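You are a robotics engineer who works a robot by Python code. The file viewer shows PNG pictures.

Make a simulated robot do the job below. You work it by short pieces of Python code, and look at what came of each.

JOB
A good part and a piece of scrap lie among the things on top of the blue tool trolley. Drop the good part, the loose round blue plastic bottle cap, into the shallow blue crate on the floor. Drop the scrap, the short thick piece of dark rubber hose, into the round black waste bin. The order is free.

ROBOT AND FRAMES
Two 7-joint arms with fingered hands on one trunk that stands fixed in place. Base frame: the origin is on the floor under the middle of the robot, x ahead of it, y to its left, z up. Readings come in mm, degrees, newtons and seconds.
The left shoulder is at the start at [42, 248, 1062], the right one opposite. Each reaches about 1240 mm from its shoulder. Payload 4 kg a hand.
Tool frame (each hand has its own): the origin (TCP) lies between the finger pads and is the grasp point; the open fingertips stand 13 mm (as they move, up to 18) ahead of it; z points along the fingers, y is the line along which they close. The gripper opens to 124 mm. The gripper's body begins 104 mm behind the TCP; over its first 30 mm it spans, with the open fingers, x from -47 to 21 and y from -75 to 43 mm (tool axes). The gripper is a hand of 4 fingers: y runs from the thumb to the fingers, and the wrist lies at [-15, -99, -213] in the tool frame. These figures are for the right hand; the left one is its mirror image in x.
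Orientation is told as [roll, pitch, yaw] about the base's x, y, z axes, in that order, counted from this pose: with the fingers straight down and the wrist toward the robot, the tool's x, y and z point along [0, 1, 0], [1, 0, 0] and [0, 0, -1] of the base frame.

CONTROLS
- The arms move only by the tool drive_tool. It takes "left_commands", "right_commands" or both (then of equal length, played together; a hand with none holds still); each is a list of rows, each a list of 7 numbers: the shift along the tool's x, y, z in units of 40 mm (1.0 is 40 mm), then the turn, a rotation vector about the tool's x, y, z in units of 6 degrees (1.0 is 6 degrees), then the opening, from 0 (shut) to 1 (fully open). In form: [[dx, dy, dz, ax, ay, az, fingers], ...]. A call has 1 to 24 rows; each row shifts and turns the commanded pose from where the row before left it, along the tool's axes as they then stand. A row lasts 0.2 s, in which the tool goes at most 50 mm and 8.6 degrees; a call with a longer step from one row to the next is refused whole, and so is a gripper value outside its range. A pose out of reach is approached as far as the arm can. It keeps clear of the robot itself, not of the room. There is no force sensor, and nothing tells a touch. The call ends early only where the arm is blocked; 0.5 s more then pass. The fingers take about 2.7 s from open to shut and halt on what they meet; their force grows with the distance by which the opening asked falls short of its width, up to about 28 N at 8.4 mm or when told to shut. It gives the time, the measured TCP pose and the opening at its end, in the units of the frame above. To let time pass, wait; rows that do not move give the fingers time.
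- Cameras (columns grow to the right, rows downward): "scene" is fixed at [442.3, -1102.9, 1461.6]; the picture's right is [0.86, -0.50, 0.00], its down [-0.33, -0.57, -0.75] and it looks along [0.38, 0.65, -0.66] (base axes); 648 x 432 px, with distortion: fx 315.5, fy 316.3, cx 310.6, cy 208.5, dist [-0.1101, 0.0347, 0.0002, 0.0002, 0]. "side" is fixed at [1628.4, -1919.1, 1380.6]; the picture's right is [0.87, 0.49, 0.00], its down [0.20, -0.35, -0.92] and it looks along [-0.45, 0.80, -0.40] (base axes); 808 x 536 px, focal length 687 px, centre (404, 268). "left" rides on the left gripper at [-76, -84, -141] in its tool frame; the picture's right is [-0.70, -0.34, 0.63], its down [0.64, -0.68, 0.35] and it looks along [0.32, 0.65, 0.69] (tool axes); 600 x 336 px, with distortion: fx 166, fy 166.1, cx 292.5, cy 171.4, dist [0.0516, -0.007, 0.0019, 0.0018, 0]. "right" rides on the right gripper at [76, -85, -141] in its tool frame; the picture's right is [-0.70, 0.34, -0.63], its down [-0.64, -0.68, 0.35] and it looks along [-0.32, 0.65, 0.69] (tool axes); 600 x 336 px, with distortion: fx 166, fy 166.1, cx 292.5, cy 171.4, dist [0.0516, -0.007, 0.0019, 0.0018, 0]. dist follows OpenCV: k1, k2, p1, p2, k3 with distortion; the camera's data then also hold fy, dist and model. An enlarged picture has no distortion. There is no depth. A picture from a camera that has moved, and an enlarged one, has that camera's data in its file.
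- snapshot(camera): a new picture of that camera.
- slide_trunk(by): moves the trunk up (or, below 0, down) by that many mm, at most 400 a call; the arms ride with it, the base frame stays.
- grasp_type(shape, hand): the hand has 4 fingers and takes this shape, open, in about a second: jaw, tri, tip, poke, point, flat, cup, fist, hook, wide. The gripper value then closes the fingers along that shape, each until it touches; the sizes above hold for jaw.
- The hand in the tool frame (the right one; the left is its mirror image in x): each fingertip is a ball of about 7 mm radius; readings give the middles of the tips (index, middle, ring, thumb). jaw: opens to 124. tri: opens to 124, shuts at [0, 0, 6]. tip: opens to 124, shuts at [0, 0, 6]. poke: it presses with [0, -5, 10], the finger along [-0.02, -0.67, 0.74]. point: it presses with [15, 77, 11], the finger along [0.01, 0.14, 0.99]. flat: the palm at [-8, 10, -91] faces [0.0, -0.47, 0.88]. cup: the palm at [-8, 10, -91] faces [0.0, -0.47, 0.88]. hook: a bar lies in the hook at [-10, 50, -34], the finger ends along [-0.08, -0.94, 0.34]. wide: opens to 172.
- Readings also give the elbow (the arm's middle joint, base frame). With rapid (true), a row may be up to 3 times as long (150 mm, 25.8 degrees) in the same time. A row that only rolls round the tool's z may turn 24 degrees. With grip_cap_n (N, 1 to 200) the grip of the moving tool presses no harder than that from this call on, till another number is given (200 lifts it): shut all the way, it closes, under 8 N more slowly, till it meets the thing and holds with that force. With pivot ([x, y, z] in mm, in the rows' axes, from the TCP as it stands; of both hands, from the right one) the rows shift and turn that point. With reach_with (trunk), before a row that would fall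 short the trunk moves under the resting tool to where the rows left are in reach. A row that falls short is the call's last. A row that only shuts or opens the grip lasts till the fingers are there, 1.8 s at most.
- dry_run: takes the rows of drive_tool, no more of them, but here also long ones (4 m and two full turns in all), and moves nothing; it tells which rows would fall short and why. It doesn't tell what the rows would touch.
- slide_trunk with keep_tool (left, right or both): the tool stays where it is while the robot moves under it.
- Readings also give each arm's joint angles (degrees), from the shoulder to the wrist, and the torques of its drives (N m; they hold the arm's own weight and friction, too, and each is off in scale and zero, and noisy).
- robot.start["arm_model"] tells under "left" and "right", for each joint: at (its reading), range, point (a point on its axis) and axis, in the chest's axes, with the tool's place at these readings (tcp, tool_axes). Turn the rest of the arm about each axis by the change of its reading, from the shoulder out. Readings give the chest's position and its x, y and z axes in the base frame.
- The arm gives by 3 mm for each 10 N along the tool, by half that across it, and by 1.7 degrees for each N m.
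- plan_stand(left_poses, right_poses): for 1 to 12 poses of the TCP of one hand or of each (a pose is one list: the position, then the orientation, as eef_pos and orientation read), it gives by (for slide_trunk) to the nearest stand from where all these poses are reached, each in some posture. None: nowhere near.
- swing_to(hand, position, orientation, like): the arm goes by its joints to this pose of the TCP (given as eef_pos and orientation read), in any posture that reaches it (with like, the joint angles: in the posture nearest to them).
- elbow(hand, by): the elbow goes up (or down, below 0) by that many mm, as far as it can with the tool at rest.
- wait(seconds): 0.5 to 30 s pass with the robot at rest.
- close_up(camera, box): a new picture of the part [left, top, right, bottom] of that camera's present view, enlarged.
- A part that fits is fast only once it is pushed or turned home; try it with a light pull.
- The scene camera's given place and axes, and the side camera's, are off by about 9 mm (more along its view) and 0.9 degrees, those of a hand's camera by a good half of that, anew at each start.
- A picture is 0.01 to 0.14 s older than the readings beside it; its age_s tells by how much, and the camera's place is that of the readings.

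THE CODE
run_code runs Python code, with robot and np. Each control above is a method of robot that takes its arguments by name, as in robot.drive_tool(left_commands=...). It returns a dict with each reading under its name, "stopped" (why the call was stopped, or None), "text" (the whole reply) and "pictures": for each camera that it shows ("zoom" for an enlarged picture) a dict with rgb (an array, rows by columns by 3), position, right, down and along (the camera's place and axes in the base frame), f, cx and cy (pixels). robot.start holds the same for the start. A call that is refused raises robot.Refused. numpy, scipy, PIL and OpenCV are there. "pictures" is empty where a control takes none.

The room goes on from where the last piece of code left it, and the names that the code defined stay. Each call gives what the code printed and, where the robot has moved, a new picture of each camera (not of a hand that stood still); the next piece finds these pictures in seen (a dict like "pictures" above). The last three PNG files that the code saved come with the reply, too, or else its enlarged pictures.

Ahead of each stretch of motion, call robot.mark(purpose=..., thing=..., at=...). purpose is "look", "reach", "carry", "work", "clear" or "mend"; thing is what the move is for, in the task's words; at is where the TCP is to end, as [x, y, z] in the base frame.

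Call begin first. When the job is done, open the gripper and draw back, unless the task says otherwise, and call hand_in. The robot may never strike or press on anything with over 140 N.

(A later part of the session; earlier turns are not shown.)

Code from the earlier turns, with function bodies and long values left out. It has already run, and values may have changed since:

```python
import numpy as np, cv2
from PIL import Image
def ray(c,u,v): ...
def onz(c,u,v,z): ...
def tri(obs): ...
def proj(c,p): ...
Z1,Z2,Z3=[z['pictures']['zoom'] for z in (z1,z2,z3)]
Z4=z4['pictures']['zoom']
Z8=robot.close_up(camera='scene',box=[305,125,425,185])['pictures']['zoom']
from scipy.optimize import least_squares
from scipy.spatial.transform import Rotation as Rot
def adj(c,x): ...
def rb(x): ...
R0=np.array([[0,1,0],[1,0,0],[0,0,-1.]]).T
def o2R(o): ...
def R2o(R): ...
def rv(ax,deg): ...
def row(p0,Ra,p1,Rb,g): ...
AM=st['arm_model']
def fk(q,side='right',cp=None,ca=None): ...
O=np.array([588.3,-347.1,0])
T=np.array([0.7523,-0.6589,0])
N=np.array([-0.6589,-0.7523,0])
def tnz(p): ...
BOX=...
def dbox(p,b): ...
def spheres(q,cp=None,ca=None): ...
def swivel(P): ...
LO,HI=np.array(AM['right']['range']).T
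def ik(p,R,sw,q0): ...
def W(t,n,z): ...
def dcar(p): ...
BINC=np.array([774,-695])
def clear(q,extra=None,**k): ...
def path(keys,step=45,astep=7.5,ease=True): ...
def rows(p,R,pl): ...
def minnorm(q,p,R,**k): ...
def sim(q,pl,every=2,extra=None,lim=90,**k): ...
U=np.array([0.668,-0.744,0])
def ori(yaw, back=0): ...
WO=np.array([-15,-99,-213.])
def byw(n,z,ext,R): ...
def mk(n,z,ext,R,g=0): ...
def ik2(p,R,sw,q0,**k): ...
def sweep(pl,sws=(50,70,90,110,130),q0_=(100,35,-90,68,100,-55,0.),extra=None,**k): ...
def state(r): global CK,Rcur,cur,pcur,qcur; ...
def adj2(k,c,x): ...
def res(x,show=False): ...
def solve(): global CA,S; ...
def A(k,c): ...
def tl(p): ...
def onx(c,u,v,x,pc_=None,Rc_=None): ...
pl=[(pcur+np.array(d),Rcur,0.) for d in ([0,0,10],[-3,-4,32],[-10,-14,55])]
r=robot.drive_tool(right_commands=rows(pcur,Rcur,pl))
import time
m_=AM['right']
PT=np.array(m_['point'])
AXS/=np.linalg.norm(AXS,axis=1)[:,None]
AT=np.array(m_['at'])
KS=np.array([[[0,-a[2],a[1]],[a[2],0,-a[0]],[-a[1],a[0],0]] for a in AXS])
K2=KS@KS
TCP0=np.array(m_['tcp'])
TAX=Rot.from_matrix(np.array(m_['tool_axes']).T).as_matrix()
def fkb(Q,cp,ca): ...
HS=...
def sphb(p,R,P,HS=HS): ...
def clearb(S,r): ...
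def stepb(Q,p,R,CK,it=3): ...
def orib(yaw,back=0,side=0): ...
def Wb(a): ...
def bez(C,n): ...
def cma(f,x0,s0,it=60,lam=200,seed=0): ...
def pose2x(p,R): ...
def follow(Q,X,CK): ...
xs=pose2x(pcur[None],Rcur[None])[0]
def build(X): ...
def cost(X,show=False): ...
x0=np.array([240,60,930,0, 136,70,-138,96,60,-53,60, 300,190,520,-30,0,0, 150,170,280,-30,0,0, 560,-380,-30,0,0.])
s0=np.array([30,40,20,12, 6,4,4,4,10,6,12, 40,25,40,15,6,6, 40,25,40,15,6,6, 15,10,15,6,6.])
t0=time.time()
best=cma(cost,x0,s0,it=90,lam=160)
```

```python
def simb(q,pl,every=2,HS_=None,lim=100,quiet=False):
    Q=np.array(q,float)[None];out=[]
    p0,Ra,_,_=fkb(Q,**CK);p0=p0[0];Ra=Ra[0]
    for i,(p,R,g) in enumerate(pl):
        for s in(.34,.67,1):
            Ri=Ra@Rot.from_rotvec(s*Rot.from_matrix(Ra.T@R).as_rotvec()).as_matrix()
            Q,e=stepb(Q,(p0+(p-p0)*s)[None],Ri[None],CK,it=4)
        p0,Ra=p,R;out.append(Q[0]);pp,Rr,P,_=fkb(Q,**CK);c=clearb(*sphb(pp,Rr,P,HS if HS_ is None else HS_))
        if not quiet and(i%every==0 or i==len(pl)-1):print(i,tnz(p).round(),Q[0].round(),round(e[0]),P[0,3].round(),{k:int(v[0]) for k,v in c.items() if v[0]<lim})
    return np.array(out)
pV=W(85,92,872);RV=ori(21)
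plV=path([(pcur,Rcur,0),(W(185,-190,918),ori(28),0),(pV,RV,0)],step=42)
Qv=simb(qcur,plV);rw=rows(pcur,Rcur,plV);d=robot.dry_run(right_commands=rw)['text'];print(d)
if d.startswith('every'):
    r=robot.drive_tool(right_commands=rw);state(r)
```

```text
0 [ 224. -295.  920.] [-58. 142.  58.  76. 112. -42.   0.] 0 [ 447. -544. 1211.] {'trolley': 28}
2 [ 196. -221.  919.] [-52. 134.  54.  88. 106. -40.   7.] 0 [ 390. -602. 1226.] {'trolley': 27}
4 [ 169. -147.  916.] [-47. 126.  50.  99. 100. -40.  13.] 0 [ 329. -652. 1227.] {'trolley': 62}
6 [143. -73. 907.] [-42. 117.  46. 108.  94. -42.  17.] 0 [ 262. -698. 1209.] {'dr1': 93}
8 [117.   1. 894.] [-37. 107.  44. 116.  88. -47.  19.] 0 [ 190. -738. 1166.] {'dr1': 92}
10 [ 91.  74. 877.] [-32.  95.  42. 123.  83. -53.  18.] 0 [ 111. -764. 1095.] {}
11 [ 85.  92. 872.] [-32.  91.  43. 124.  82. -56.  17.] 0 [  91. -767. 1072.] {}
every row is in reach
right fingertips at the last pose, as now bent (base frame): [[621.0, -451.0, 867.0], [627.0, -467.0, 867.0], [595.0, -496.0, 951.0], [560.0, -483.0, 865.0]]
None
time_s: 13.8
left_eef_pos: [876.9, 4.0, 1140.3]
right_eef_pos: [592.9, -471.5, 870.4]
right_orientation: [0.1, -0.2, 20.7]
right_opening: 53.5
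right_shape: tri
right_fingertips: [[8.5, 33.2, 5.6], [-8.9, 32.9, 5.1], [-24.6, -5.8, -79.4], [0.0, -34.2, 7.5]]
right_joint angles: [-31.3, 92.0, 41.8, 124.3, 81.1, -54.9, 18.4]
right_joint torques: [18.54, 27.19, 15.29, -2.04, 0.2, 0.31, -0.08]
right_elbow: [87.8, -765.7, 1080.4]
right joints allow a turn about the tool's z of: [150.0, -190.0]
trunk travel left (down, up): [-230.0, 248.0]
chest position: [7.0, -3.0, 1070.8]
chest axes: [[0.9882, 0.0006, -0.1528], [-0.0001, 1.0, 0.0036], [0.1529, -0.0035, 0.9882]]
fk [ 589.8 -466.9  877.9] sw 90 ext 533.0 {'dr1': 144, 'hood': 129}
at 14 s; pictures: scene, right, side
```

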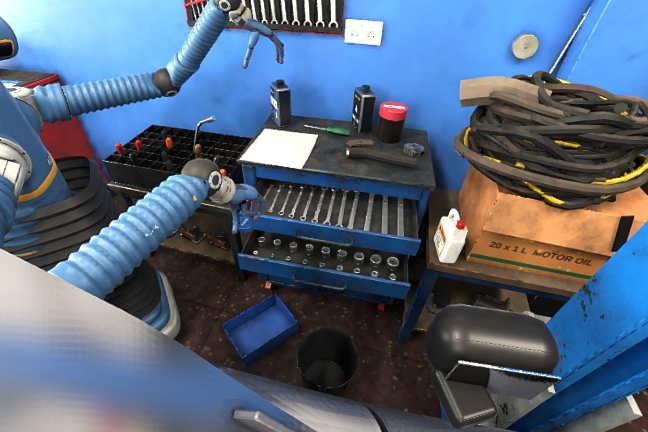

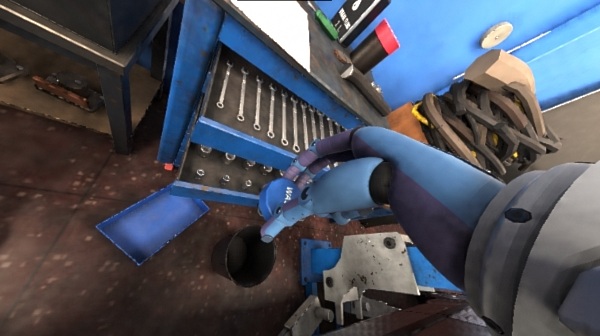

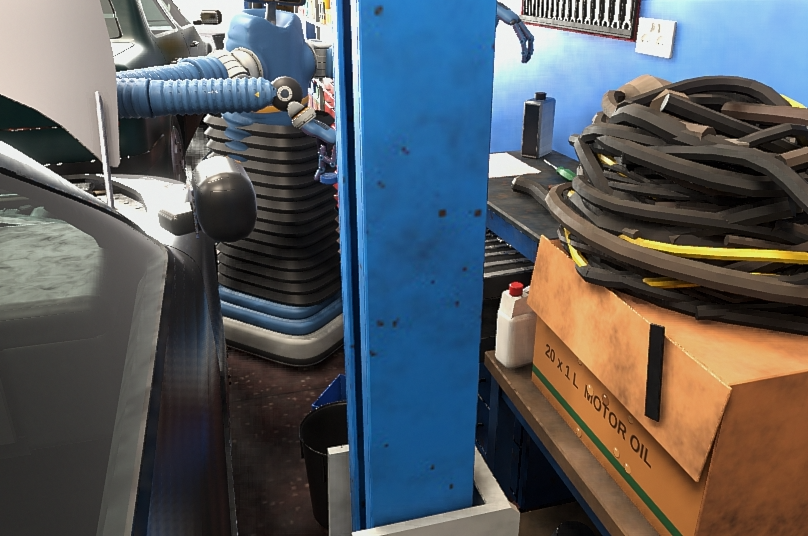

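```python
pB=W(65,110,745);RB=ori(7)
Q=np.array([[126,89,-131,128,55,-50,46.]]);Q,e=stepb(Q,pB[None],RB[None],CK,it=10);qB=Q[0];print(qB,e)
Qs=qcur+(qB-qcur)*np.linspace(0,1,7)[:,None];p,R,P,_=fkb(Qs,**CK);c=clearb(*sphb(p,R,P))
for j in range(7):print(tnz(p[j]).round(),R2o(R[j]).round(),P[j,3].round(),{k:int(v[j]) for k,v in c.items() if v[j]<130})
pE=np.array([585,-366,85.]);RE=ori(-6,0,-4)
plD=path([(pB,RB,0),(W(50,120,580),ori(-4,1,-3),0),(W(32,78,335),ori(-6,1,-3),0),(pE,RE,0)],step=42)
Qd=simb(qB,plD)
Zc=robot.close_up(camera='right',box=[80,160,300,300])['pictures']['zoom']
for w in ([780.1,-421.7,95.8],[488.6,-462.8,95.5],[460.5,-265.8,93.6],[587.6,-346.2,619.4]):print(proj(A('r',Zc),w))
```

```text
[ 126.    89.9 -131.   128.4   56.7  -49.7   43.4] [0.]
[ 84.  89. 870.] [-0. -0. 21.] [  92. -768. 1075.] {}
[ 87. 101. 849.] [-1.  0. 17.] [  84. -769. 1074.] {}
[ 87. 109. 827.] [-1.  0. 14.] [  78. -770. 1069.] {'dr1': 124}
[ 83. 112. 805.] [-0.  0. 12.] [  75. -770. 1063.] {'dr1': 117, 'h1': 120}
[ 78. 112. 783.] [-0.  0. 10.] [  75. -770. 1057.] {'dr1': 110, 'h1': 111, 'car': 126}
[ 72. 111. 763.] [0. 0. 8.] [  78. -770. 1053.] {'dr1': 104, 'h1': 106, 'car': 115}
[ 65. 110. 745.] [0. 0. 7.] [  81. -769. 1051.] {'dr1': 102, 'dr2': 122, 'h1': 105, 'car': 107}
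Traceback (most recent call last):
  File "code28", line 6, in <module>
    pE=np.array([585,-366,85.]);RE=ori(-6,0,-4)
                                   ~~~^^^^^^^^^
TypeError: ori() takes from 1 to 2 positional arguments but 3 were given
at 14 s; pictures: none, as the robot has not moved
```

```python
def ori(yaw,back=0,side=0): return orib(yaw,back,side)[0]
pE=np.array([585,-366,85.]);RE=ori(-6,0,-4)
plD=path([(pB,RB,0),(W(50,120,580),ori(-4,1,-3),0),(W(32,78,335),ori(-6,1,-3),0),(pE,RE,0)],step=42)
Qd=simb(qB,plD)
Zc=robot.close_up(camera='right',box=[80,160,300,300])['pictures']['zoom']
for w in ([780.1,-421.7,95.8],[488.6,-462.8,95.5],[460.5,-265.8,93.6],[587.6,-346.2,619.4]):print(proj(A('r',Zc),w))
```

```text
0 [ 62. 112. 725.] [ 125.   89. -132.  128.   53.  -49.   48.] 0 [  86. -769. 1053.] {}
2 [ 54. 119. 647.] [ 118.   84. -137.  127.   39.  -48.   65.] 0 [ 124. -765. 1059.] {'dr2': 76, 'car': 78}
4 [ 50. 120. 568.] [ 109.   78. -139.  123.   27.  -45.   81.] 0 [ 177. -754. 1057.] {'dr2': 61, 'h2': 87, 'car': 61}
6 [ 46. 111. 489.] [  99.   71. -138.  117.   16.  -43.   95.] 0 [ 236. -734. 1034.] {'dr2': 53, 'h2': 95, 'hood': 86, 'car': 49}
8 [ 39.  95. 412.] [  89.   64. -135.  110.    8.  -43.  106.] 0 [ 288. -705.  992.] {'dr2': 55, 'hood': 95, 'car': 45}
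10 [ 32.  78. 334.] [  80.   57. -132.  102.    3.  -42.  113.] 0 [ 325. -672.  939.] {'dr2': 74, 'car': 45}
12 [ 26.  61. 257.] [  72.   50. -130.   93.   -1.  -41.  119.] 0 [ 350. -632.  881.] {'dr2': 85, 'car': 44}
14 [ 19.  42. 180.] [  65.   43. -128.   81.   -4.  -39.  123.] 0 [ 365. -584.  821.] {'car': 57}
16 [ 12.  22. 104.] [  58.   35. -126.   68.   -6.  -35.  127.] 0 [ 367. -526.  758.] {'car': 80}
17 [10. 16. 85.] [  56.   33. -125.   64.   -6.  -34.  128.] 0 [ 366. -509.  741.] {'car': 86}
[335.8 118.9]
[180.4 246.4]
[ 80.3 154.8]
[254.2  54.2]
at 14 s; pictures: 095_zoom.png
```

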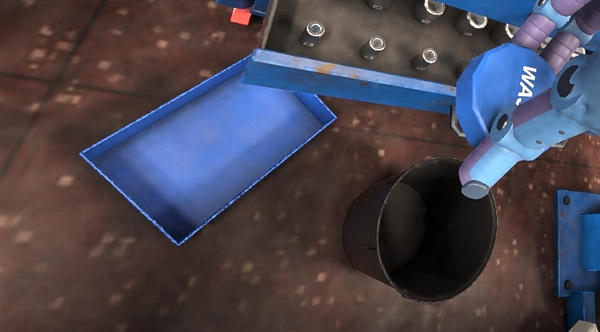

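```python
Q=np.array([[129,89.5,-134,128.4,56.7,-49.7,43.4]]);Q,e=stepb(Q,pB[None],RB[None],CK,it=10);qB=Q[0];print(qB)
r=robot.swing_to(hand='right',position=pB.round(1).tolist(),orientation=R2o(RB).round(2).tolist(),like=qB.round(1).tolist());state(r);print(r['right_fingertips'])
plD=path([(pcur,Rcur,0),(W(50,120,580),ori(-4,1,-3),0),(W(32,78,335),ori(-6,1,-3),0),(pE,RE,0)],step=42)
Qd=simb(qcur,plD)
```

```text
[ 129.    89.9 -134.   128.4   56.7  -49.7   43.4]
None
time_s: 23.4
left_eef_pos: [876.4, 3.7, 1140.5]
right_eef_pos: [564.1, -473.5, 745.3]
right_orientation: [0.3, -0.3, 7.3]
right_opening: 52.3
right_shape: tri
right_fingertips: [[9.0, 32.8, 5.6], [-9.1, 33.9, 4.5], [-24.9, -5.6, -80.0], [0.0, -34.2, 7.5]]
right_joint angles: [-39.6, 89.8, 34.7, 128.7, 56.3, -49.5, 43.3]
right_joint torques: [18.41, 23.37, 14.04, 1.29, 0.06, 0.35, 0.12]
right_elbow: [74.7, -770.1, 1053.2]
trunk travel left (down, up): [-230.0, 248.0]
chest position: [5.3, -3.2, 1068.8]
chest axes: [[0.9881, 0.0006, -0.1536], [0.0, 1.0, 0.0037], [0.1536, -0.0036, 0.9881]]
fk [ 558.8 -468.5  751.3] sw 97 ext 500.0 {'dr1': 100, 'h1': 106, 'hood': 145, 'car': 101}
[[9.0, 32.8, 5.6], [-9.1, 33.9, 4.5], [-24.9, -5.6, -80.0], [0.0, -34.2, 7.5]]
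0 [ 63. 113. 726.] [-41.  91.  33. 128.  54. -49.  47.] 0 [  83. -769. 1052.] {}
2 [ 54. 119. 647.] [-49.  97.  29. 127.  39. -46.  67.] 0 [ 131. -763. 1076.] {'dr2': 76, 'car': 87}
4 [ 50. 120. 568.] [-61. 105.  30. 123.  25. -43.  85.] 0 [ 194. -748. 1079.] {'dr2': 61, 'h2': 87, 'car': 76}
6 [ 45. 110. 489.] [-75. 112.  34. 117.  14. -42. 100.] 0 [ 254. -726. 1052.] {'dr2': 53, 'h2': 95, 'hood': 84, 'car': 66}
8 [ 39.  95. 412.] [-86. 118.  39. 110.   7. -42. 110.] 0 [ 305. -697. 1006.] {'dr2': 54, 'car': 63}
10 [ 32.  78. 334.] [-96. 125.  42. 102.   2. -42. 117.] 0 [ 342. -663.  951.] {'dr2': 74, 'car': 64}
12 [ 26.  61. 257.] [-105.  131.   45.   93.   -2.  -41.  123.] 0 [ 366. -623.  891.] {'dr2': 85, 'car': 64}
14 [ 19.  42. 180.] [-112.  138.   48.   82.   -4.  -39.  127.] 0 [ 379. -576.  828.] {'car': 75}
16 [ 12.  22. 104.] [-119.  146.   50.   68.   -6.  -36.  131.] 0 [ 380. -518.  764.] {'car': 95}
17 [10. 16. 85.] [-121.  148.   50.   64.   -6.  -35.  132.] 0 [ 377. -502.  747.] {}
at 23 s; pictures: scene, right, side
```

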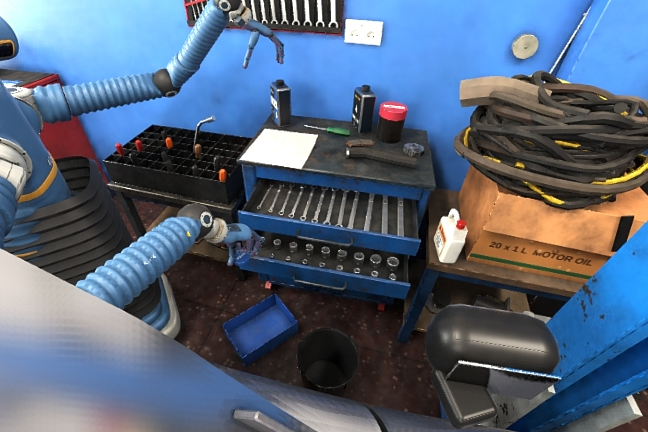

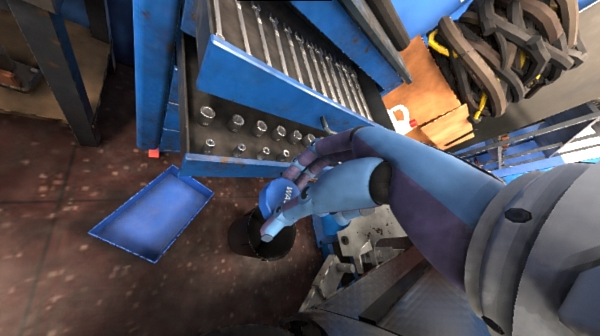

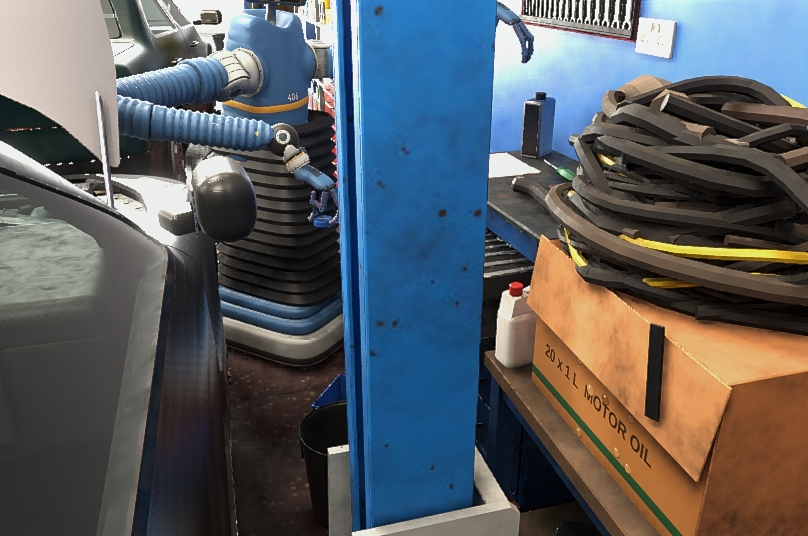

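```python
print(r['text'])
qV=np.array([-31.3,92.0,41.8,124.3,81.1,-54.9,18.4]);pV_=np.array([592.9,-471.5,870.4])
Qx=simb(qV,path([(pV_,ori(21),0),(pB,RB,0)],step=25),every=1);print(Qx[-1])
d=robot.dry_run(right_commands=rows(pcur,Rcur,plD));print(d['text'])
import inspect
print([a for a in dir(robot) if not a.startswith('_')])
```

```text
time_s: 23.4
left_eef_pos: [876.4, 3.7, 1140.5]
left_orientation: [0.1, 0.2, -0.1]
left_opening: 124.0
left_shape: jaw
left_fingertips: [[-7.7, 69.1, 5.0], [9.9, 69.1, 5.5], [26.0, 69.7, -0.3], [0.5, -68.7, 0.2]]
left_joint angles: [92.5, 9.7, -42.6, 79.1, 37.7, -108.8, 41.2]
left_joint torques: [60.79, 2.06, 11.17, 1.06, -0.21, 0.14, 0.31]
left_elbow: [560.2, 310.9, 1036.2]
right_eef_pos: [564.1, -473.5, 745.3]
right_orientation: [0.3, -0.3, 7.3]
right_opening: 52.3
right_shape: tri
right_fingertips: [[9.0, 32.8, 5.6], [-9.1, 33.9, 4.5], [-24.9, -5.6, -80.0], [0.0, -34.2, 7.5]]
right_joint angles: [-39.6, 89.8, 34.7, 128.7, 56.3, -49.5, 43.3]
right_joint torques: [18.41, 23.37, 14.04, 1.29, 0.06, 0.35, 0.12]
right_elbow: [74.7, -770.1, 1053.2]
trunk travel left (down, up): [-230.0, 248.0]
chest position: [5.3, -3.2, 1068.8]
chest axes: [[0.9881, 0.0006, -0.1536], [0.0, 1.0, 0.0037], [0.1536, -0.0036, 0.9881]]
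0 [ 84.  92. 860.] [-32.  92.  41. 124.  80. -55.  19.] 0 [  91. -769. 1072.] {}
1 [ 80.  95. 839.] [-33.  91.  40. 125.  76. -54.  23.] 0 [  87. -769. 1065.] {}
2 [ 77.  99. 818.] [-34.  91.  39. 126.  72. -53.  27.] 0 [  83. -769. 1060.] {}
3 [ 74. 102. 797.] [-35.  90.  38. 127.  68. -52.  32.] 0 [  81. -770. 1056.] {}
4 [ 70. 105. 776.] [-37.  90.  36. 128.  64. -51.  36.] 0 [  80. -770. 1053.] {}
5 [ 67. 108. 755.] [-38.  90.  35. 128.  59. -50.  41.] 0 [  80. -770. 1052.] {}
6 [ 65. 110. 745.] [-39.  90.  34. 128.  57. -50.  43.] 0 [  81. -770. 1051.] {}
[-39.   90.4  34.3 128.2  57.  -49.7  43.4]
right hand would fall short: row 9, 10, 11, 12, 13, 14, 15, 16, 17, 18 (row 9: joint 1, 2 at its end (1 is at the shoulder); short by 39.0 mm and 0.0 degrees; another posture of the arm reaches the last pose; with reach_with the robot looks for a place from which the rows are in reach)
right fingertips at the last pose, as now bent (base frame): [[617.0, -364.0, 77.0], [616.0, -382.0, 78.0], [578.0, -389.0, 165.0], [549.0, -366.0, 78.0]]
['Refused', 'start']
at 23 s; pictures: scene, side
```

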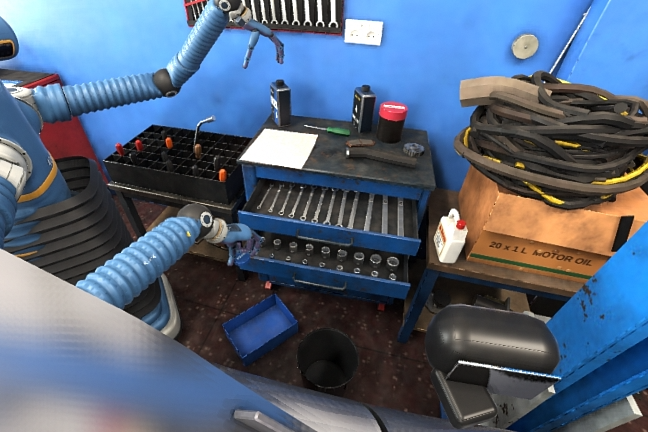

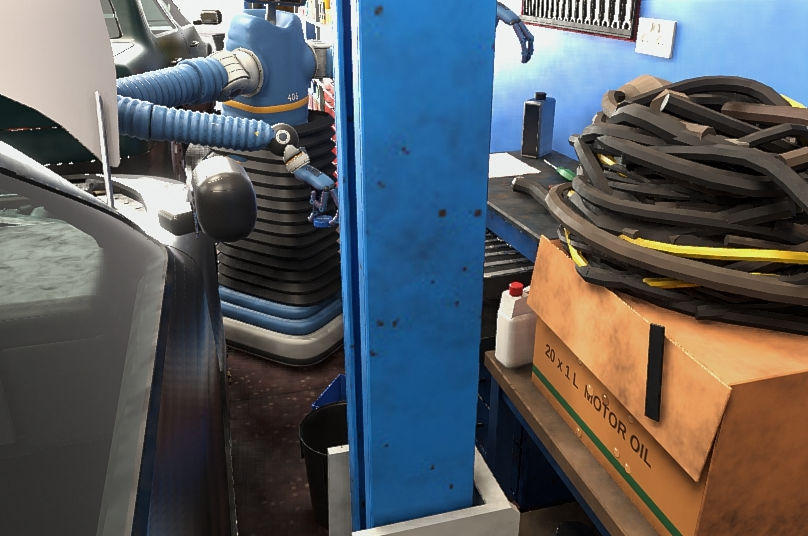

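```python
def build(X):
    b=len(X);qb=X[:,0:7]
    Q2=qcur+(qb-qcur)[:,None]*np.linspace(0,1,14)[None,:,None]
    p,R,_,_=fkb(qb,**CK);xb=pose2x(p,R)
    e=np.c_[tnz(np.c_[X[:,19:21],np.full(b,85.)]),X[:,21:24]];e0=e.copy();e0[:,2]+=110
    X3=bez(np.stack([xb,X[:,7:13],X[:,13:19],e0,e],1),18);Q3,E3=follow(qb,X3,CK)
    return Q2,Q3,X3,E3
def cost(X,show=False):
    b=len(X);Q2,Q3,X3,E=build(X);Q=np.concatenate([Q2,Q3],1);n=Q.shape[1]
    p,R,P,_=fkb(Q.reshape(-1,7),**CK);c=clearb(*sphb(p,R,P));p=p.reshape(b,n,3)
    f=np.linalg.norm(np.diff(p,axis=1),axis=2).sum(1)
    Rr=R.reshape(b,n,3,3);f+=1.0*np.degrees(np.arccos(np.clip(((Rr[:,1:]*Rr[:,:-1]).sum((2,3))-1)/2,-1,1))).sum(1)
    for k,v in c.items():
        need={'car':55,'hood':80,'mirror':70,'trolley':25,'bin':45}.get(k,50);v=v.reshape(b,n).copy()
        if k!='car':v[:,:14]-=15
        f+=.3*(np.maximum(need-v.min(1),0)**2)
    mg=np.minimum(Q-LO,HI-Q).min(1);f+=4*(np.maximum(6-mg,0)**2).sum(1)
    f+=4*np.maximum(28-Q[:,:,3].min(1),0)**2+2*np.maximum(22-np.abs(Q[:,:,5]).min(1),0)**2+np.maximum(E.max(1)-3,0)*20
    f+=.02*((X[:,19]-585)**2+2*(X[:,20]+365)**2)+.15*(X3[:,:,4]**2+X3[:,:,5]**2).max(1)+20*np.maximum(X[:,1]-72,0)**2
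    if show:
        for j in range(0,n):
            if j%2==0 or j in(13,n-1):print(j,tnz(p[0,j]).round(),pose2x(p[0,j][None],Rr[0,j][None])[0,3:].round(),Q[0,j].round(),P[j,3].round(),{k:int(v[j]) for k,v in c.items() if v[j]<100})
    return f
x0=np.array([108,72,-138,119,22,-45,90, 45,110,450,-6,0,0, 30,80,280,-6,0,0, 583,-367,-6,0,0.])
s0=np.array([6,3,4,5,10,6,12, 30,25,40,15,6,6, 30,25,40,15,6,6, 15,10,15,6,6.])
t0=time.time();best=cma(cost,x0,s0,it=90,lam=160);print(time.time()-t0,best[0]);print(best[1].round());cost(best[1][None],True)
```

```text
30.28001880645752 932.3984490543634
[ 109.   73. -118.  138.   45.  -86.  100.  -24.  125.  426.  -30.    2.   -6.  -11.   71.  344.  -30.    2.   -7.  580. -366.  -30.    2.   -6.]
0 [ 62. 111. 743.] [7. 0. 0.] [-40.  90.  35. 129.  56. -50.  43.] [  77. -770. 1048.] {}
2 [ 42. 123. 725.] [-1. -4. -0.] [-17.  87.  11. 130.  55. -55.  52.] [  67. -769. 1025.] {'car': 85}
4 [ 16. 113. 708.] [-7. -9. -1.] [  6.  85. -12. 132.  53. -61.  61.] [  76. -767.  999.] {'dr2': 99, 'car': 66}
6 [-13.  89. 697.] [-11. -12.  -3.] [ 29.  82. -36. 133.  51. -66.  69.] [ 103. -762.  979.] {'dr1': 99, 'dr2': 74, 'car': 54}
8 [-37.  65. 695.] [-14. -12.  -5.] [ 52.  79. -60. 135.  50. -72.  78.] [ 144. -755.  977.] {'dr1': 78, 'dr2': 61, 'car': 58}
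10 [-50.  51. 701.] [-19.  -9.  -6.] [ 75.  77. -83. 136.  48. -78.  87.] [ 187. -747.  999.] {'dr1': 67, 'dr2': 64, 'car': 77}
12 [-44.  57. 716.] [-26.  -2.  -7.] [  98.   74. -107.  137.   46.  -83.   96.] [ 219. -740. 1044.] {'dr1': 75, 'dr2': 76, 'hood': 90}
13 [-33.  69. 728.] [-30.   2.  -6.] [ 109.   73. -118.  138.   45.  -86.  100.] [ 228. -737. 1074.] {'dr1': 87, 'dr2': 88, 'hood': 87}
14 [-33.  69. 728.] [-30.   2.  -6.] [ 109.   73. -118.  138.   45.  -86.  100.] [ 228. -736. 1074.] {'dr1': 87, 'dr2': 88, 'hood': 87}
16 [-29.  87. 602.] [-30.   2.  -6.] [  99.   70. -125.  133.   32.  -78.  107.] [ 246. -729. 1037.] {'dr2': 47, 'hood': 85, 'car': 94}
18 [-24.  91. 503.] [-30.   2.  -6.] [  90.   65. -128.  125.   24.  -73.  114.] [ 281. -710. 1001.] {'dr2': 49, 'hood': 92, 'car': 67}
20 [-18.  85. 422.] [-30.   2.  -6.] [  84.   59. -128.  116.   20.  -69.  119.] [ 316. -683.  962.] {'dr2': 48, 'car': 56}
22 [-12.  72. 351.] [-30.   2.  -6.] [  78.   54. -128.  108.   18.  -65.  123.] [ 345. -652.  922.] {'dr2': 57, 'car': 53}
24 [ -6.  56. 287.] [-30.   2.  -6.] [  73.   48. -128.   99.   17.  -62.  126.] [ 367. -618.  881.] {'dr2': 63, 'car': 62}
26 [ -0.  41. 227.] [-30.   2.  -6.] [  69.   43. -127.   90.   16.  -58.  128.] [ 381. -582.  840.] {'dr2': 64, 'car': 75}
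28 [  4.  28. 168.] [-30.   2.  -6.] [  64.   38. -126.   80.   16.  -54.  129.] [ 386. -544.  798.] {'dr2': 72, 'car': 93}
30 [  6.  21. 112.] [-30.   2.  -6.] [  60.   32. -126.   69.   16.  -49.  130.] [ 384. -504.  756.] {'dr2': 83}
31 [ 7. 20. 85.] [-30.   2.  -6.] [  58.   30. -126.   64.   16.  -47.  130.] [ 379. -485.  736.] {'dr2': 92}
at 23 s; pictures: none, as the robot has not moved
```

```python
qB=best[1][:7].copy();p,R,_,_=fkb(qB,**CK);pB=p[0];RB=R[0];print(pB,R2o(RB))
robot.mark(purpose='carry',thing='blue bottle cap',at=[580,-366,85])
r=robot.swing_to(hand='right',position=pB.round(1).tolist(),orientation=R2o(RB).round(2).tolist(),like=qB.round(1).tolist());state(r)
```

```text
[ 517.8 -376.9  727.8] [ -5.9   3.4 -30.5]
None
time_s: 32.6
left_eef_pos: [877.8, 4.4, 1139.2]
right_eef_pos: [517.4, -377.3, 727.7]
right_orientation: [-6.1, 3.6, -30.3]
right_opening: 50.8
right_shape: tri
right_fingertips: [[8.6, 33.0, 6.7], [-9.1, 33.9, 4.5], [-24.9, -5.6, -80.0], [-0.3, -34.7, 6.9]]
right_joint angles: [101.5, 73.3, -111.4, 138.2, 43.9, -87.8, 98.9]
right_joint torques: [25.18, -1.15, 12.99, 1.99, -0.38, -0.68, 0.02]
right_elbow: [220.4, -734.0, 1068.6]
trunk travel left (down, up): [-229.0, 249.0]
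chest position: [6.3, -3.2, 1072.9]
chest axes: [[0.9888, 0.0005, -0.1492], [0.0, 1.0, 0.0031], [0.1492, -0.003, 0.9888]]
fk [ 514.4 -373.6  733.2] sw 99 ext 426.0 {'dr1': 89, 'dr2': 131, 'hood': 81, 'car': 130}
at 33 s; pictures: scene, right, side
```

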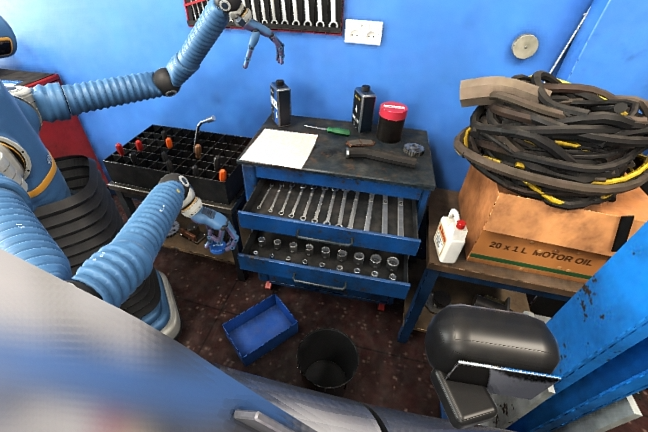

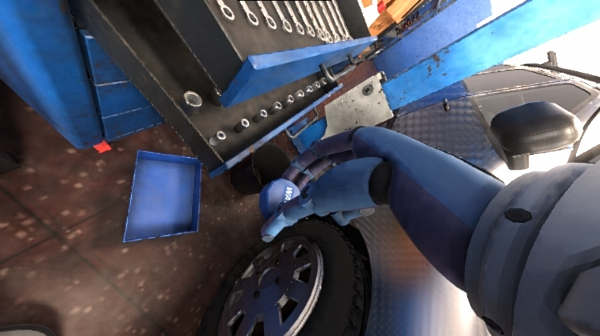

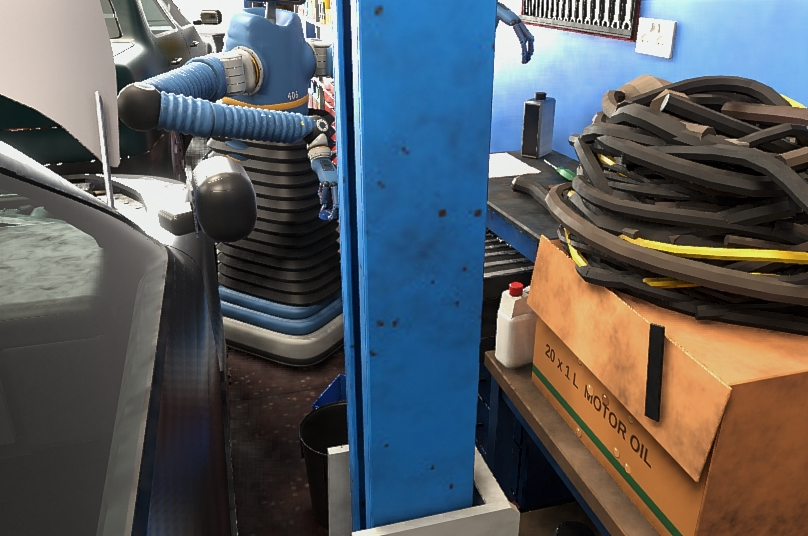

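```python
print(cur['right_fingertips'])
a=np.hstack([cv2.resize(im[150:260,235:345],None,fx=4,fy=4,interpolation=cv2.INTER_CUBIC) for im in (seen['right']['rgb'],)])
Zk=robot.close_up(camera='right',box=[80,160,300,300])['pictures']['zoom']
Image.fromarray(np.hstack([Zc['rgb'][:,400:],Zk['rgb'][:,400:]])).resize((1000,830)).save('a.png')
pE=np.array([578,-366,85.]);RE=ori(-32,2,-6)
plD=path([(pcur,Rcur,0),(W(-35,80,560),ori(-31,2,-6),0),(W(-25,62,351),RE,0),(pE,RE,0)],step=42)
Qd=simb(qcur,plD)
```

```text
[[8.6, 33.0, 6.7], [-9.1, 33.9, 4.5], [-24.9, -5.6, -80.0], [-0.3, -34.7, 6.9]]
0 [-34.  72. 708.] [ 100.   73. -112.  138.   42.  -86.  100.] 0 [ 225. -738. 1054.] {'dr1': 88, 'dr2': 74, 'hood': 87}
2 [-35.  78. 627.] [  93.   71. -117.  134.   33.  -82.  105.] 0 [ 240. -731. 1029.] {'dr1': 95, 'dr2': 42, 'hood': 86, 'car': 92}
4 [-35.  80. 546.] [  87.   67. -119.  129.   26.  -78.  111.] 0 [ 265. -717.  999.] {'dr2': 39, 'hood': 89, 'car': 66}
6 [-32.  75. 465.] [  81.   62. -121.  121.   21.  -74.  116.] 0 [ 296. -695.  963.] {'dr2': 34, 'car': 48}
8 [-27.  66. 384.] [  75.   56. -122.  112.   18.  -70.  121.] 0 [ 325. -665.  920.] {'dr2': 42, 'car': 35}
10 [-21.  56. 304.] [  70.   50. -122.  102.   16.  -66.  124.] 0 [ 346. -631.  874.] {'dr2': 68, 'car': 39}
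12 [-13.  45. 224.] [  64.   44. -122.   90.   14.  -60.  127.] 0 [ 360. -589.  824.] {'dr2': 79, 'car': 52}
14 [ -4.  32. 144.] [  59.   37. -121.   76.   14.  -54.  128.] 0 [ 367. -538.  771.] {'dr2': 92, 'car': 76}
16 [ 5. 21. 85.] [  55.   31. -120.   63.   14.  -48.  129.] 0 [ 365. -490.  729.] {'car': 95}
at 33 s; pictures: a.png
```

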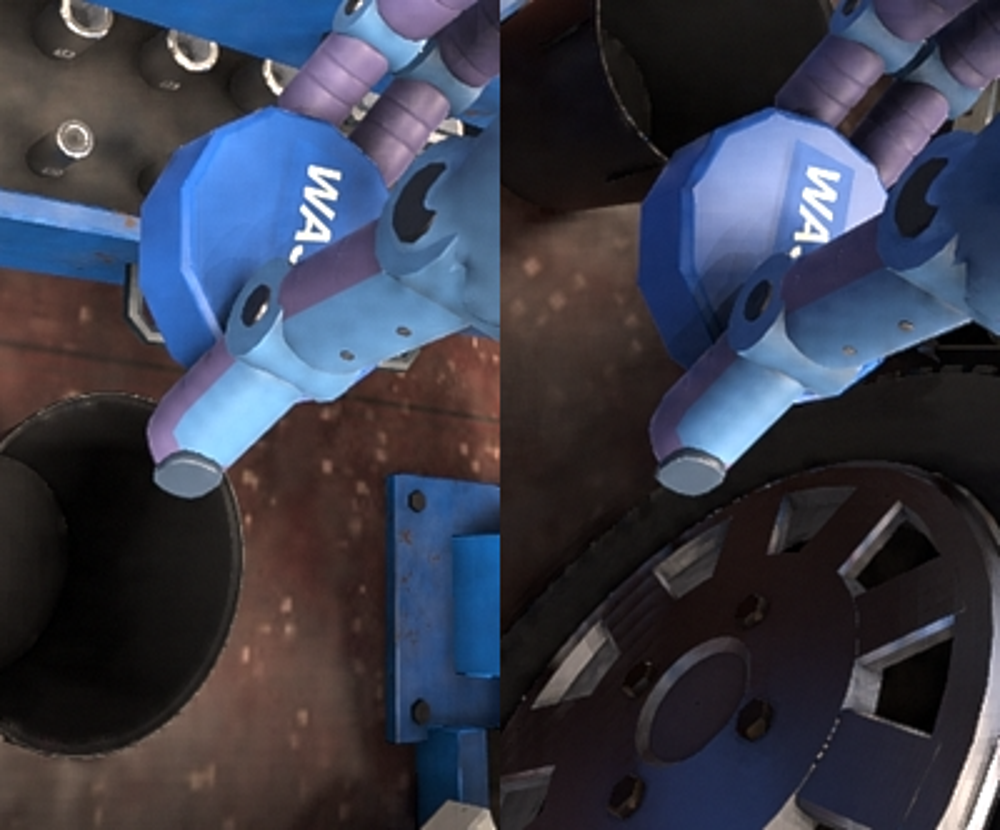

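```python
xs=pose2x(pcur[None],Rcur[None])[0]
def buildD(X,n=20):
    b=len(X);e=np.c_[tnz(np.c_[X[:,12:14],np.full(b,80.)]),X[:,14:17]];e0=e.copy();e0[:,2]+=110
    X3=bez(np.stack([np.tile(xs,(b,1)),X[:,0:6],X[:,6:12],e0,e],1),n);Q3,E3=follow(np.tile(qcur,(b,1)),X3,CK)
    return Q3,X3,E3
BOX['self']=None;BOX.pop('self')
def cost(X,show=False):
    b=len(X);Q,X3,E=buildD(X);n=Q.shape[1]
    p,R,P,_=fkb(Q.reshape(-1,7),**CK);S_,r_=sphb(p,R,P);c=clearb(S_,r_);p=p.reshape(b,n,3)
    dd=np.maximum(np.abs(S_[:,6:,:2])-[270,250],0);c['self']=(np.linalg.norm(dd,axis=-1)-r_[6:]).min(1)
    f=np.linalg.norm(np.diff(p,axis=1),axis=2).sum(1)
    Rr=R.reshape(b,n,3,3);f+=1.0*np.degrees(np.arccos(np.clip(((Rr[:,1:]*Rr[:,:-1]).sum((2,3))-1)/2,-1,1))).sum(1)
    for k,v in c.items():
        need={'car':60,'hood':80,'self':60}.get(k,55);f+=.3*(np.maximum(need-v.reshape(b,n).min(1),0)**2)
    mg=np.minimum(Q-LO,HI-Q).min(1);f+=4*(np.maximum(5-mg,0)**2).sum(1)
    f+=2*np.maximum(22-np.abs(Q[:,:,5]).min(1),0)**2+np.maximum(E.max(1)-3,0)*20
    f+=.02*((X[:,12]-585)**2+2*(X[:,13]+355)**2)+.1*(X3[:,:,4]**2+X3[:,:,5]**2).max(1)
    if show:
        for j in range(0,n):
            if j%2==0 or j==n-1:print(j,tnz(p[0,j]).round(),pose2x(p[0,j][None],Rr[0,j][None])[0,3:].round(),Q[0,j].round(),P[j,3].round(),{k:int(v[j]) for k,v in c.items() if v[j]<100})
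    return f
x0=np.array([-50,80,500,-32,2,-6, -50,50,330,-32,2,-6, 578,-360,-32,2,-6.]);s0=np.array([30,25,40,10,6,6, 30,25,40,10,6,6, 15,10,10,6,6.])
best=cma(cost,x0,s0,it=60,lam=120);print(best[0],best[1].round());cost(best[1][None],True)
```

```text
695.8664414913105 [ -44.   79.  691.  -57.   -4.   -7. -184.   84.  364.  -45.   -1.   -7.  578. -354.  -48.   -2.   -7.]
0 [-33.  69. 728.] [-30.   2.  -7.] [ 102.   73. -111.  138.   44.  -88.   98.] [ 224. -739. 1060.] {'dr1': 87, 'dr2': 88, 'hood': 88}
2 [-45.  73. 695.] [-39.   5.  -5.] [  98.   70. -113.  138.   40.  -94.  111.] [ 254. -726. 1047.] {'dr1': 93, 'dr2': 69, 'hood': 84}
4 [-62.  74. 635.] [-44.   6.  -4.] [  92.   65. -116.  136.   35.  -97.  121.] [ 287. -709. 1019.] {'dr2': 53, 'hood': 92}
6 [-77.  72. 558.] [-47.   7.  -3.] [  85.   60. -119.  132.   29.  -96.  130.] [ 318. -685.  980.] {'dr2': 54, 'car': 76, 'self': 95}
8 [-85.  66. 473.] [-48.   7.  -3.] [  79.   55. -121.  124.   25.  -93.  135.] [ 344. -657.  935.] {'dr2': 54, 'car': 58, 'self': 93}
10 [-82.  57. 385.] [-48.   7.  -2.] [  73.   49. -122.  115.   22.  -89.  138.] [ 362. -624.  888.] {'dr2': 68, 'car': 60, 'self': 99}
12 [-68.  45. 302.] [-48.   7.  -2.] [  68.   44. -122.  103.   21.  -82.  140.] [ 375. -589.  844.] {'car': 68}
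14 [-47.  32. 226.] [-48.   7.  -2.] [  63.   39. -122.   91.   20.  -76.  140.] [ 382. -551.  803.] {'dr2': 90, 'car': 86}
16 [-23.  21. 160.] [-48.   7.  -2.] [  60.   33. -122.   78.   21.  -69.  139.] [ 383. -511.  765.] {'dr2': 82}
18 [ -6.  13. 104.] [-48.   7.  -2.] [  56.   28. -121.   65.   21.  -62.  138.] [ 378. -470.  728.] {'dr2': 86}
19 [-4. 12. 80.] [-48.   7.  -2.] [  54.   26. -121.   60.   21.  -60.  138.] [ 373. -451.  711.] {'dr2': 93}
at 33 s; pictures: none, as the robot has not moved
```

```python
def resample(X3,g,step=42,astep=7.5):
    PP=Wb(X3);RS=Rot.from_matrix(orib(X3[:,3],X3[:,4],X3[:,5]))
    c=np.r_[0,np.cumsum(np.maximum(np.linalg.norm(np.diff(PP,axis=0),axis=1)/step,np.degrees((RS[:-1].inv()*RS[1:]).magnitude())/astep))]
    n=int(np.ceil(c[-1]+1));w=np.ones(n);w[0]=w[-1]=.5;s=np.cumsum(w)/w.sum()*c[-1]
    Y=np.stack([np.interp(s,c,X3[:,k]) for k in range(6)],1)
    return [(Wb(y),ori(*y[3:]),g) for y in Y]
X=best[1][None];e=np.c_[tnz(np.c_[X[:,12:14],[80.]]),X[:,14:17]];e0=e.copy();e0[:,2]+=110
XD=bez(np.stack([xs[None],X[:,0:6],X[:,6:12],e0,e],1),200)[0]
plD=resample(XD,0.);Qd=simb(qcur,plD,every=3)
rw=rows(pcur,Rcur,plD);d=robot.dry_run(right_commands=rw)['text'];print(len(rw),d)
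if d.startswith('every'):
    r=robot.drive_tool(right_commands=rw);state(r)
    Zs=robot.close_up(camera='scene',box=[200,260,340,380])['pictures']['zoom']
```

```text
0 [-36.  71. 720.] [ 101.   72. -112.  138.   43.  -90.  103.] 0 [ 234. -735. 1057.] {'dr1': 89, 'dr2': 84, 'hood': 85}
3 [-68.  74. 610.] [  90.   64. -117.  135.   33.  -97.  124.] 0 [ 298. -702. 1006.] {'dr2': 56, 'hood': 98, 'car': 93}
6 [-84.  67. 490.] [  80.   56. -120.  126.   26.  -94.  134.] 0 [ 338. -663.  943.] {'dr2': 53, 'car': 59}
9 [-80.  55. 369.] [  72.   48. -122.  113.   22.  -88.  138.] 0 [ 364. -618.  879.] {'dr2': 77, 'car': 60}
12 [-55.  37. 252.] [  65.   41. -122.   95.   20.  -78.  140.] 0 [ 379. -565.  817.] {'dr2': 96, 'car': 78}
15 [-16.  17. 139.] [  58.   32. -121.   73.   21.  -66.  139.] 0 [ 381. -497.  751.] {'dr2': 83}
17 [-4. 12. 80.] [  54.   26. -121.   60.   21.  -60.  138.] 0 [ 372. -451.  710.] {'dr2': 94}
18 every row is in reach
right fingertips at the last pose, as now bent (base frame): [[610.0, -372.0, 75.0], [597.0, -384.0, 78.0], [562.0, -355.0, 162.0], [558.0, -328.0, 73.0]]
None
time_s: 37.3
left_eef_pos: [876.1, 2.8, 1140.1]
right_eef_pos: [579.3, -352.6, 80.6]
right_orientation: [-6.6, -3.0, -47.6]
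right_opening: 52.4
right_shape: tri
right_fingertips: [[8.2, 33.5, 5.1], [-8.9, 33.3, 4.2], [-24.9, -5.6, -80.0], [0.1, -34.0, 7.0]]
right_joint angles: [54.5, 26.9, -120.3, 60.9, 20.7, -60.1, 138.1]
right_joint torques: [35.36, 9.31, 5.65, -0.12, -0.12, -0.9, -0.12]
right_elbow: [371.8, -457.4, 714.9]
right joints allow a turn about the tool's z of: [100.0, -90.0]
trunk travel left (down, up): [-225.0, 252.0]
chest position: [8.8, -2.2, 1065.7]
chest axes: [[0.9873, 0.0003, -0.1589], [0.0, 1.0, 0.0015], [0.1589, -0.0015, 0.9873]]
fk [ 579.7 -354.    87.5] sw 119 ext 899.0 {'trolley': 126, 'dr2': 83, 'car': 111}
at 37 s; pictures: scene, right, side, 105_zoom.png
```

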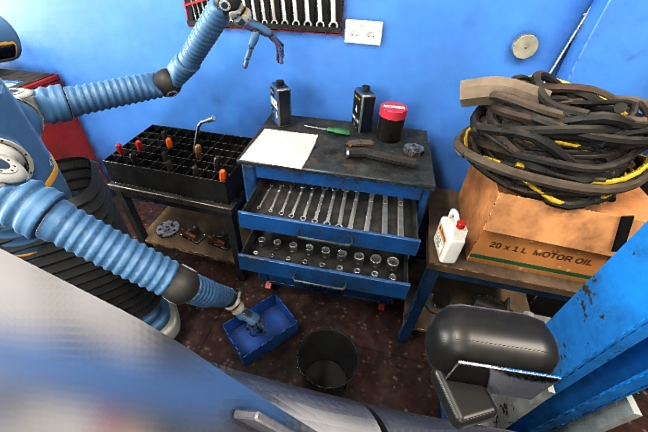

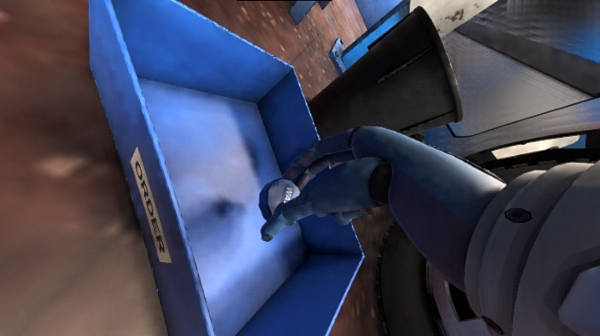

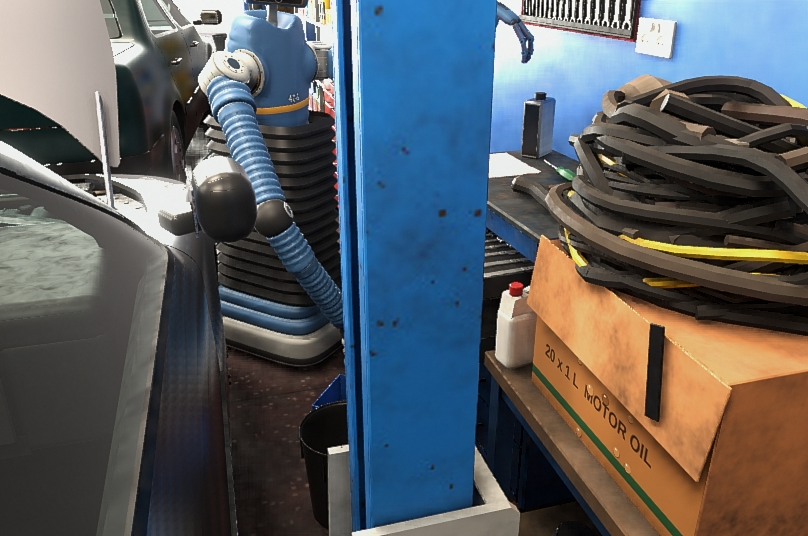

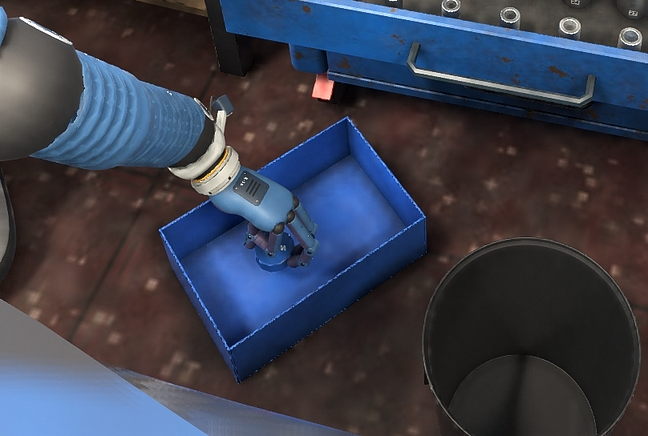

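```python
for k,c,l in (('s',Z8,[(222,212),(260,210),(310,210),(350,218),(400,227),(500,245),(594,262)]),('l',Z2,[(287,182),(270,150),(275,115),(283,80),(292,40),(299,5)]),('r',Z4,[(260,60),(300,72),(335,85),(400,122),(490,180)])):
    print(k,[onz(A(k,c),*uv,869)[:2].round().tolist() for uv in l])
B=least_squares(rb,[700,-700,280,120]);print('bin',B.x)
hc=np.array([1157,-378,869.]);pH=hc-U*12+[0,0,-2];RH=o2R([-24,-5,42])
print(np.linalg.norm(pH+RH@WO-[42,-248,1062]))
pP=pH-RH[:,2]*30+[0,0,55];xP=pose2x(pP[None],RH[None])[0];print(pP,xP)
xs=pose2x(pcur[None],Rcur[None])[0]
BOX['things']=([215,-620,850],[640,-440,1060]);BOX['hose']=([310,-370,850],[590,-300,890])
HS[-1]=[0,0,-5,52]
def buildU(X,n=26):
    b=len(X);s1=xs+[0,0,140,0,0,0];e0=xP+[-25,45,25,0,0,0]
    X3=bez(np.stack([np.tile(xs,(b,1)),np.tile(s1,(b,1)),X[:,0:6],X[:,6:12],X[:,12:18],np.tile(e0,(b,1)),np.tile(xP,(b,1))],1),n);Q3,E3=follow(np.tile(qcur,(b,1)),X3,CK)
    return Q3,X3,E3
def cost(X,show=False):
    b=len(X);Q,X3,E=buildU(X);n=Q.shape[1]
    p,R,P,_=fkb(Q.reshape(-1,7),**CK);S_,r_=sphb(p,R,P);c=clearb(S_,r_);p=p.reshape(b,n,3)
    dd=np.maximum(np.abs(S_[:,6:,:2])-[270,250],0);c['self']=(np.linalg.norm(dd,axis=-1)-r_[6:]).min(1)
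    f=np.linalg.norm(np.diff(p,axis=1),axis=2).sum(1)
    Rr=R.reshape(b,n,3,3);f+=1.0*np.degrees(np.arccos(np.clip(((Rr[:,1:]*Rr[:,:-1]).sum((2,3))-1)/2,-1,1))).sum(1)
    for k,v in c.items():
        need={'car':55,'hood':70,'self':60,'things':10,'hose':0,'trolley':35}.get(k,50);f+=.3*(np.maximum(need-v.reshape(b,n).min(1),0)**2)
    mg=np.minimum(Q-LO,HI-Q).min(1);f+=4*(np.maximum(5-mg,0)**2).sum(1)
    f+=2*np.maximum(20-np.abs(Q[:,:,5]).min(1),0)**2+np.maximum(E.max(1)-3,0)*20+2*np.maximum(Q[:,:,1].max(1)-76,0)**2
    if show:
        for j in range(0,n):
            if j%2==0 or j==n-1:print(j,tnz(p[0,j]).round(),pose2x(p[0,j][None],Rr[0,j][None])[0,3:].round(),Q[0,j].round(),P[j,3].round(),{k:int(v[j]) for k,v in c.items() if v[j]<100})
    return f
x0=np.array([-150,100,400,-48,5,-3, 0,200,900,-30,0,0, 150,50,1000,10,-10,0.]);s0=np.array([50,30,60,12,8,8]*3,float)
bestU=cma(cost,x0,s0,it=70,lam=120);print(bestU[0],bestU[1].round());cost(bestU[1][None],True)
```

```text
s [[1059.0, -301.0], [1083.0, -311.0], [1114.0, -328.0], [1132.0, -349.0], [1156.0, -375.0], [1201.0, -425.0], [1242.0, -471.0]]
l [[1061.0, -301.0], [1109.0, -325.0], [1142.0, -362.0], [1174.0, -401.0], [1213.0, -448.0], [1249.0, -491.0]]
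r [[1062.0, -300.0], [1097.0, -317.0], [1128.0, -335.0], [1176.0, -385.0], [1244.0, -475.0]]
bin [ 772.6 -692.8  266.6  119. ]
982.5938922098932
[1139.  -361.6  949.3] [ 423.9 -352.   949.3   46.3   21.4  -11.9]
4821.509962950194 [-385.  301.  585.  -70.  -41.  -21. -131. -321.  814.  -59.  135.  -97.  326.  579.  910.  -18.  -50.   31.]
0 [-3. 10. 81.] [-47.  -2.  -7.] [  55.   30. -118.   63.   26.  -50.  134.] [ 371. -484.  722.] {'dr2': 85}
2 [-30.  28. 166.] [-49.   1.  -6.] [  61.   37. -119.   81.   24.  -64.  138.] [ 374. -541.  774.] {'dr2': 80, 'car': 79}
4 [-80.  53. 275.] [-53.   7.  -8.] [  66.   43. -120.  100.   28.  -82.  138.] [ 375. -582.  825.] {'dr2': 98, 'car': 66}
6 [-118.   69.  393.] [-55.  13. -15.] [  73.   47. -118.  114.   39.  -96.  134.] [ 380. -607.  876.] {'dr2': 82, 'car': 73}
8 [-125.   74.  510.] [-54.  16. -24.] [  81.   51. -115.  122.   54. -104.  126.] [ 380. -630.  933.] {'dr2': 61, 'car': 92}
10 [-95.  75. 618.] [-48.  14. -33.] [  90.   56. -110.  125.   66. -108.  112.] [ 362. -659.  994.] {'dr1': 66, 'dr2': 51}
12 [-32.  74. 712.] [-35.   7. -38.] [  98.   62. -106.  122.   73. -107.   93.] [ 323. -690. 1043.] {'dr1': 47, 'dr2': 69}
14 [ 57.  68. 790.] [-19.  -2. -35.] [ 104.   67. -101.  115.   76. -100.   71.] [ 284. -712. 1071.] {'dr1': 71, 'h1': 89, 'hood': 89}
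16 [156.  46. 853.] [ -5. -10. -25.] [107.  68. -96. 104.  79. -89.  48.] [ 273. -717. 1084.] {'dr1': 80, 'h1': 78, 'hood': 87}
18 [252.  -4. 900.] [  9. -13. -14.] [107.  64. -92.  88.  87. -78.  23.] [ 308. -698. 1090.] {'dr1': 89}
20 [331. -92. 932.] [ 24. -14.  -6.] [105.  51. -88.  65.  99. -75.  -4.] [ 397. -632. 1093.] {}
22 [ 366. -226.  951.] [ 43. -16.  -1.] [105.  23. -83.  18. 108. -86. -39.] [ 536. -419. 1110.] {'trolley': 53, 'hose': 46}
24 [ 325. -273.  929.] [ 45. -19.  18.] [100.  23. -72.  18. 117. -86. -39.] [ 538. -420. 1072.] {'trolley': 31, 'things': 87, 'hose': 0}
25 [ 302. -281. 1025.] [ 56. -17.  -2.] [110.  13. -82.   8. 107. -96. -49.] [ 551. -330. 1155.] {'things': 69, 'hose': 88}
at 37 s; pictures: none, as the robot has not moved
```

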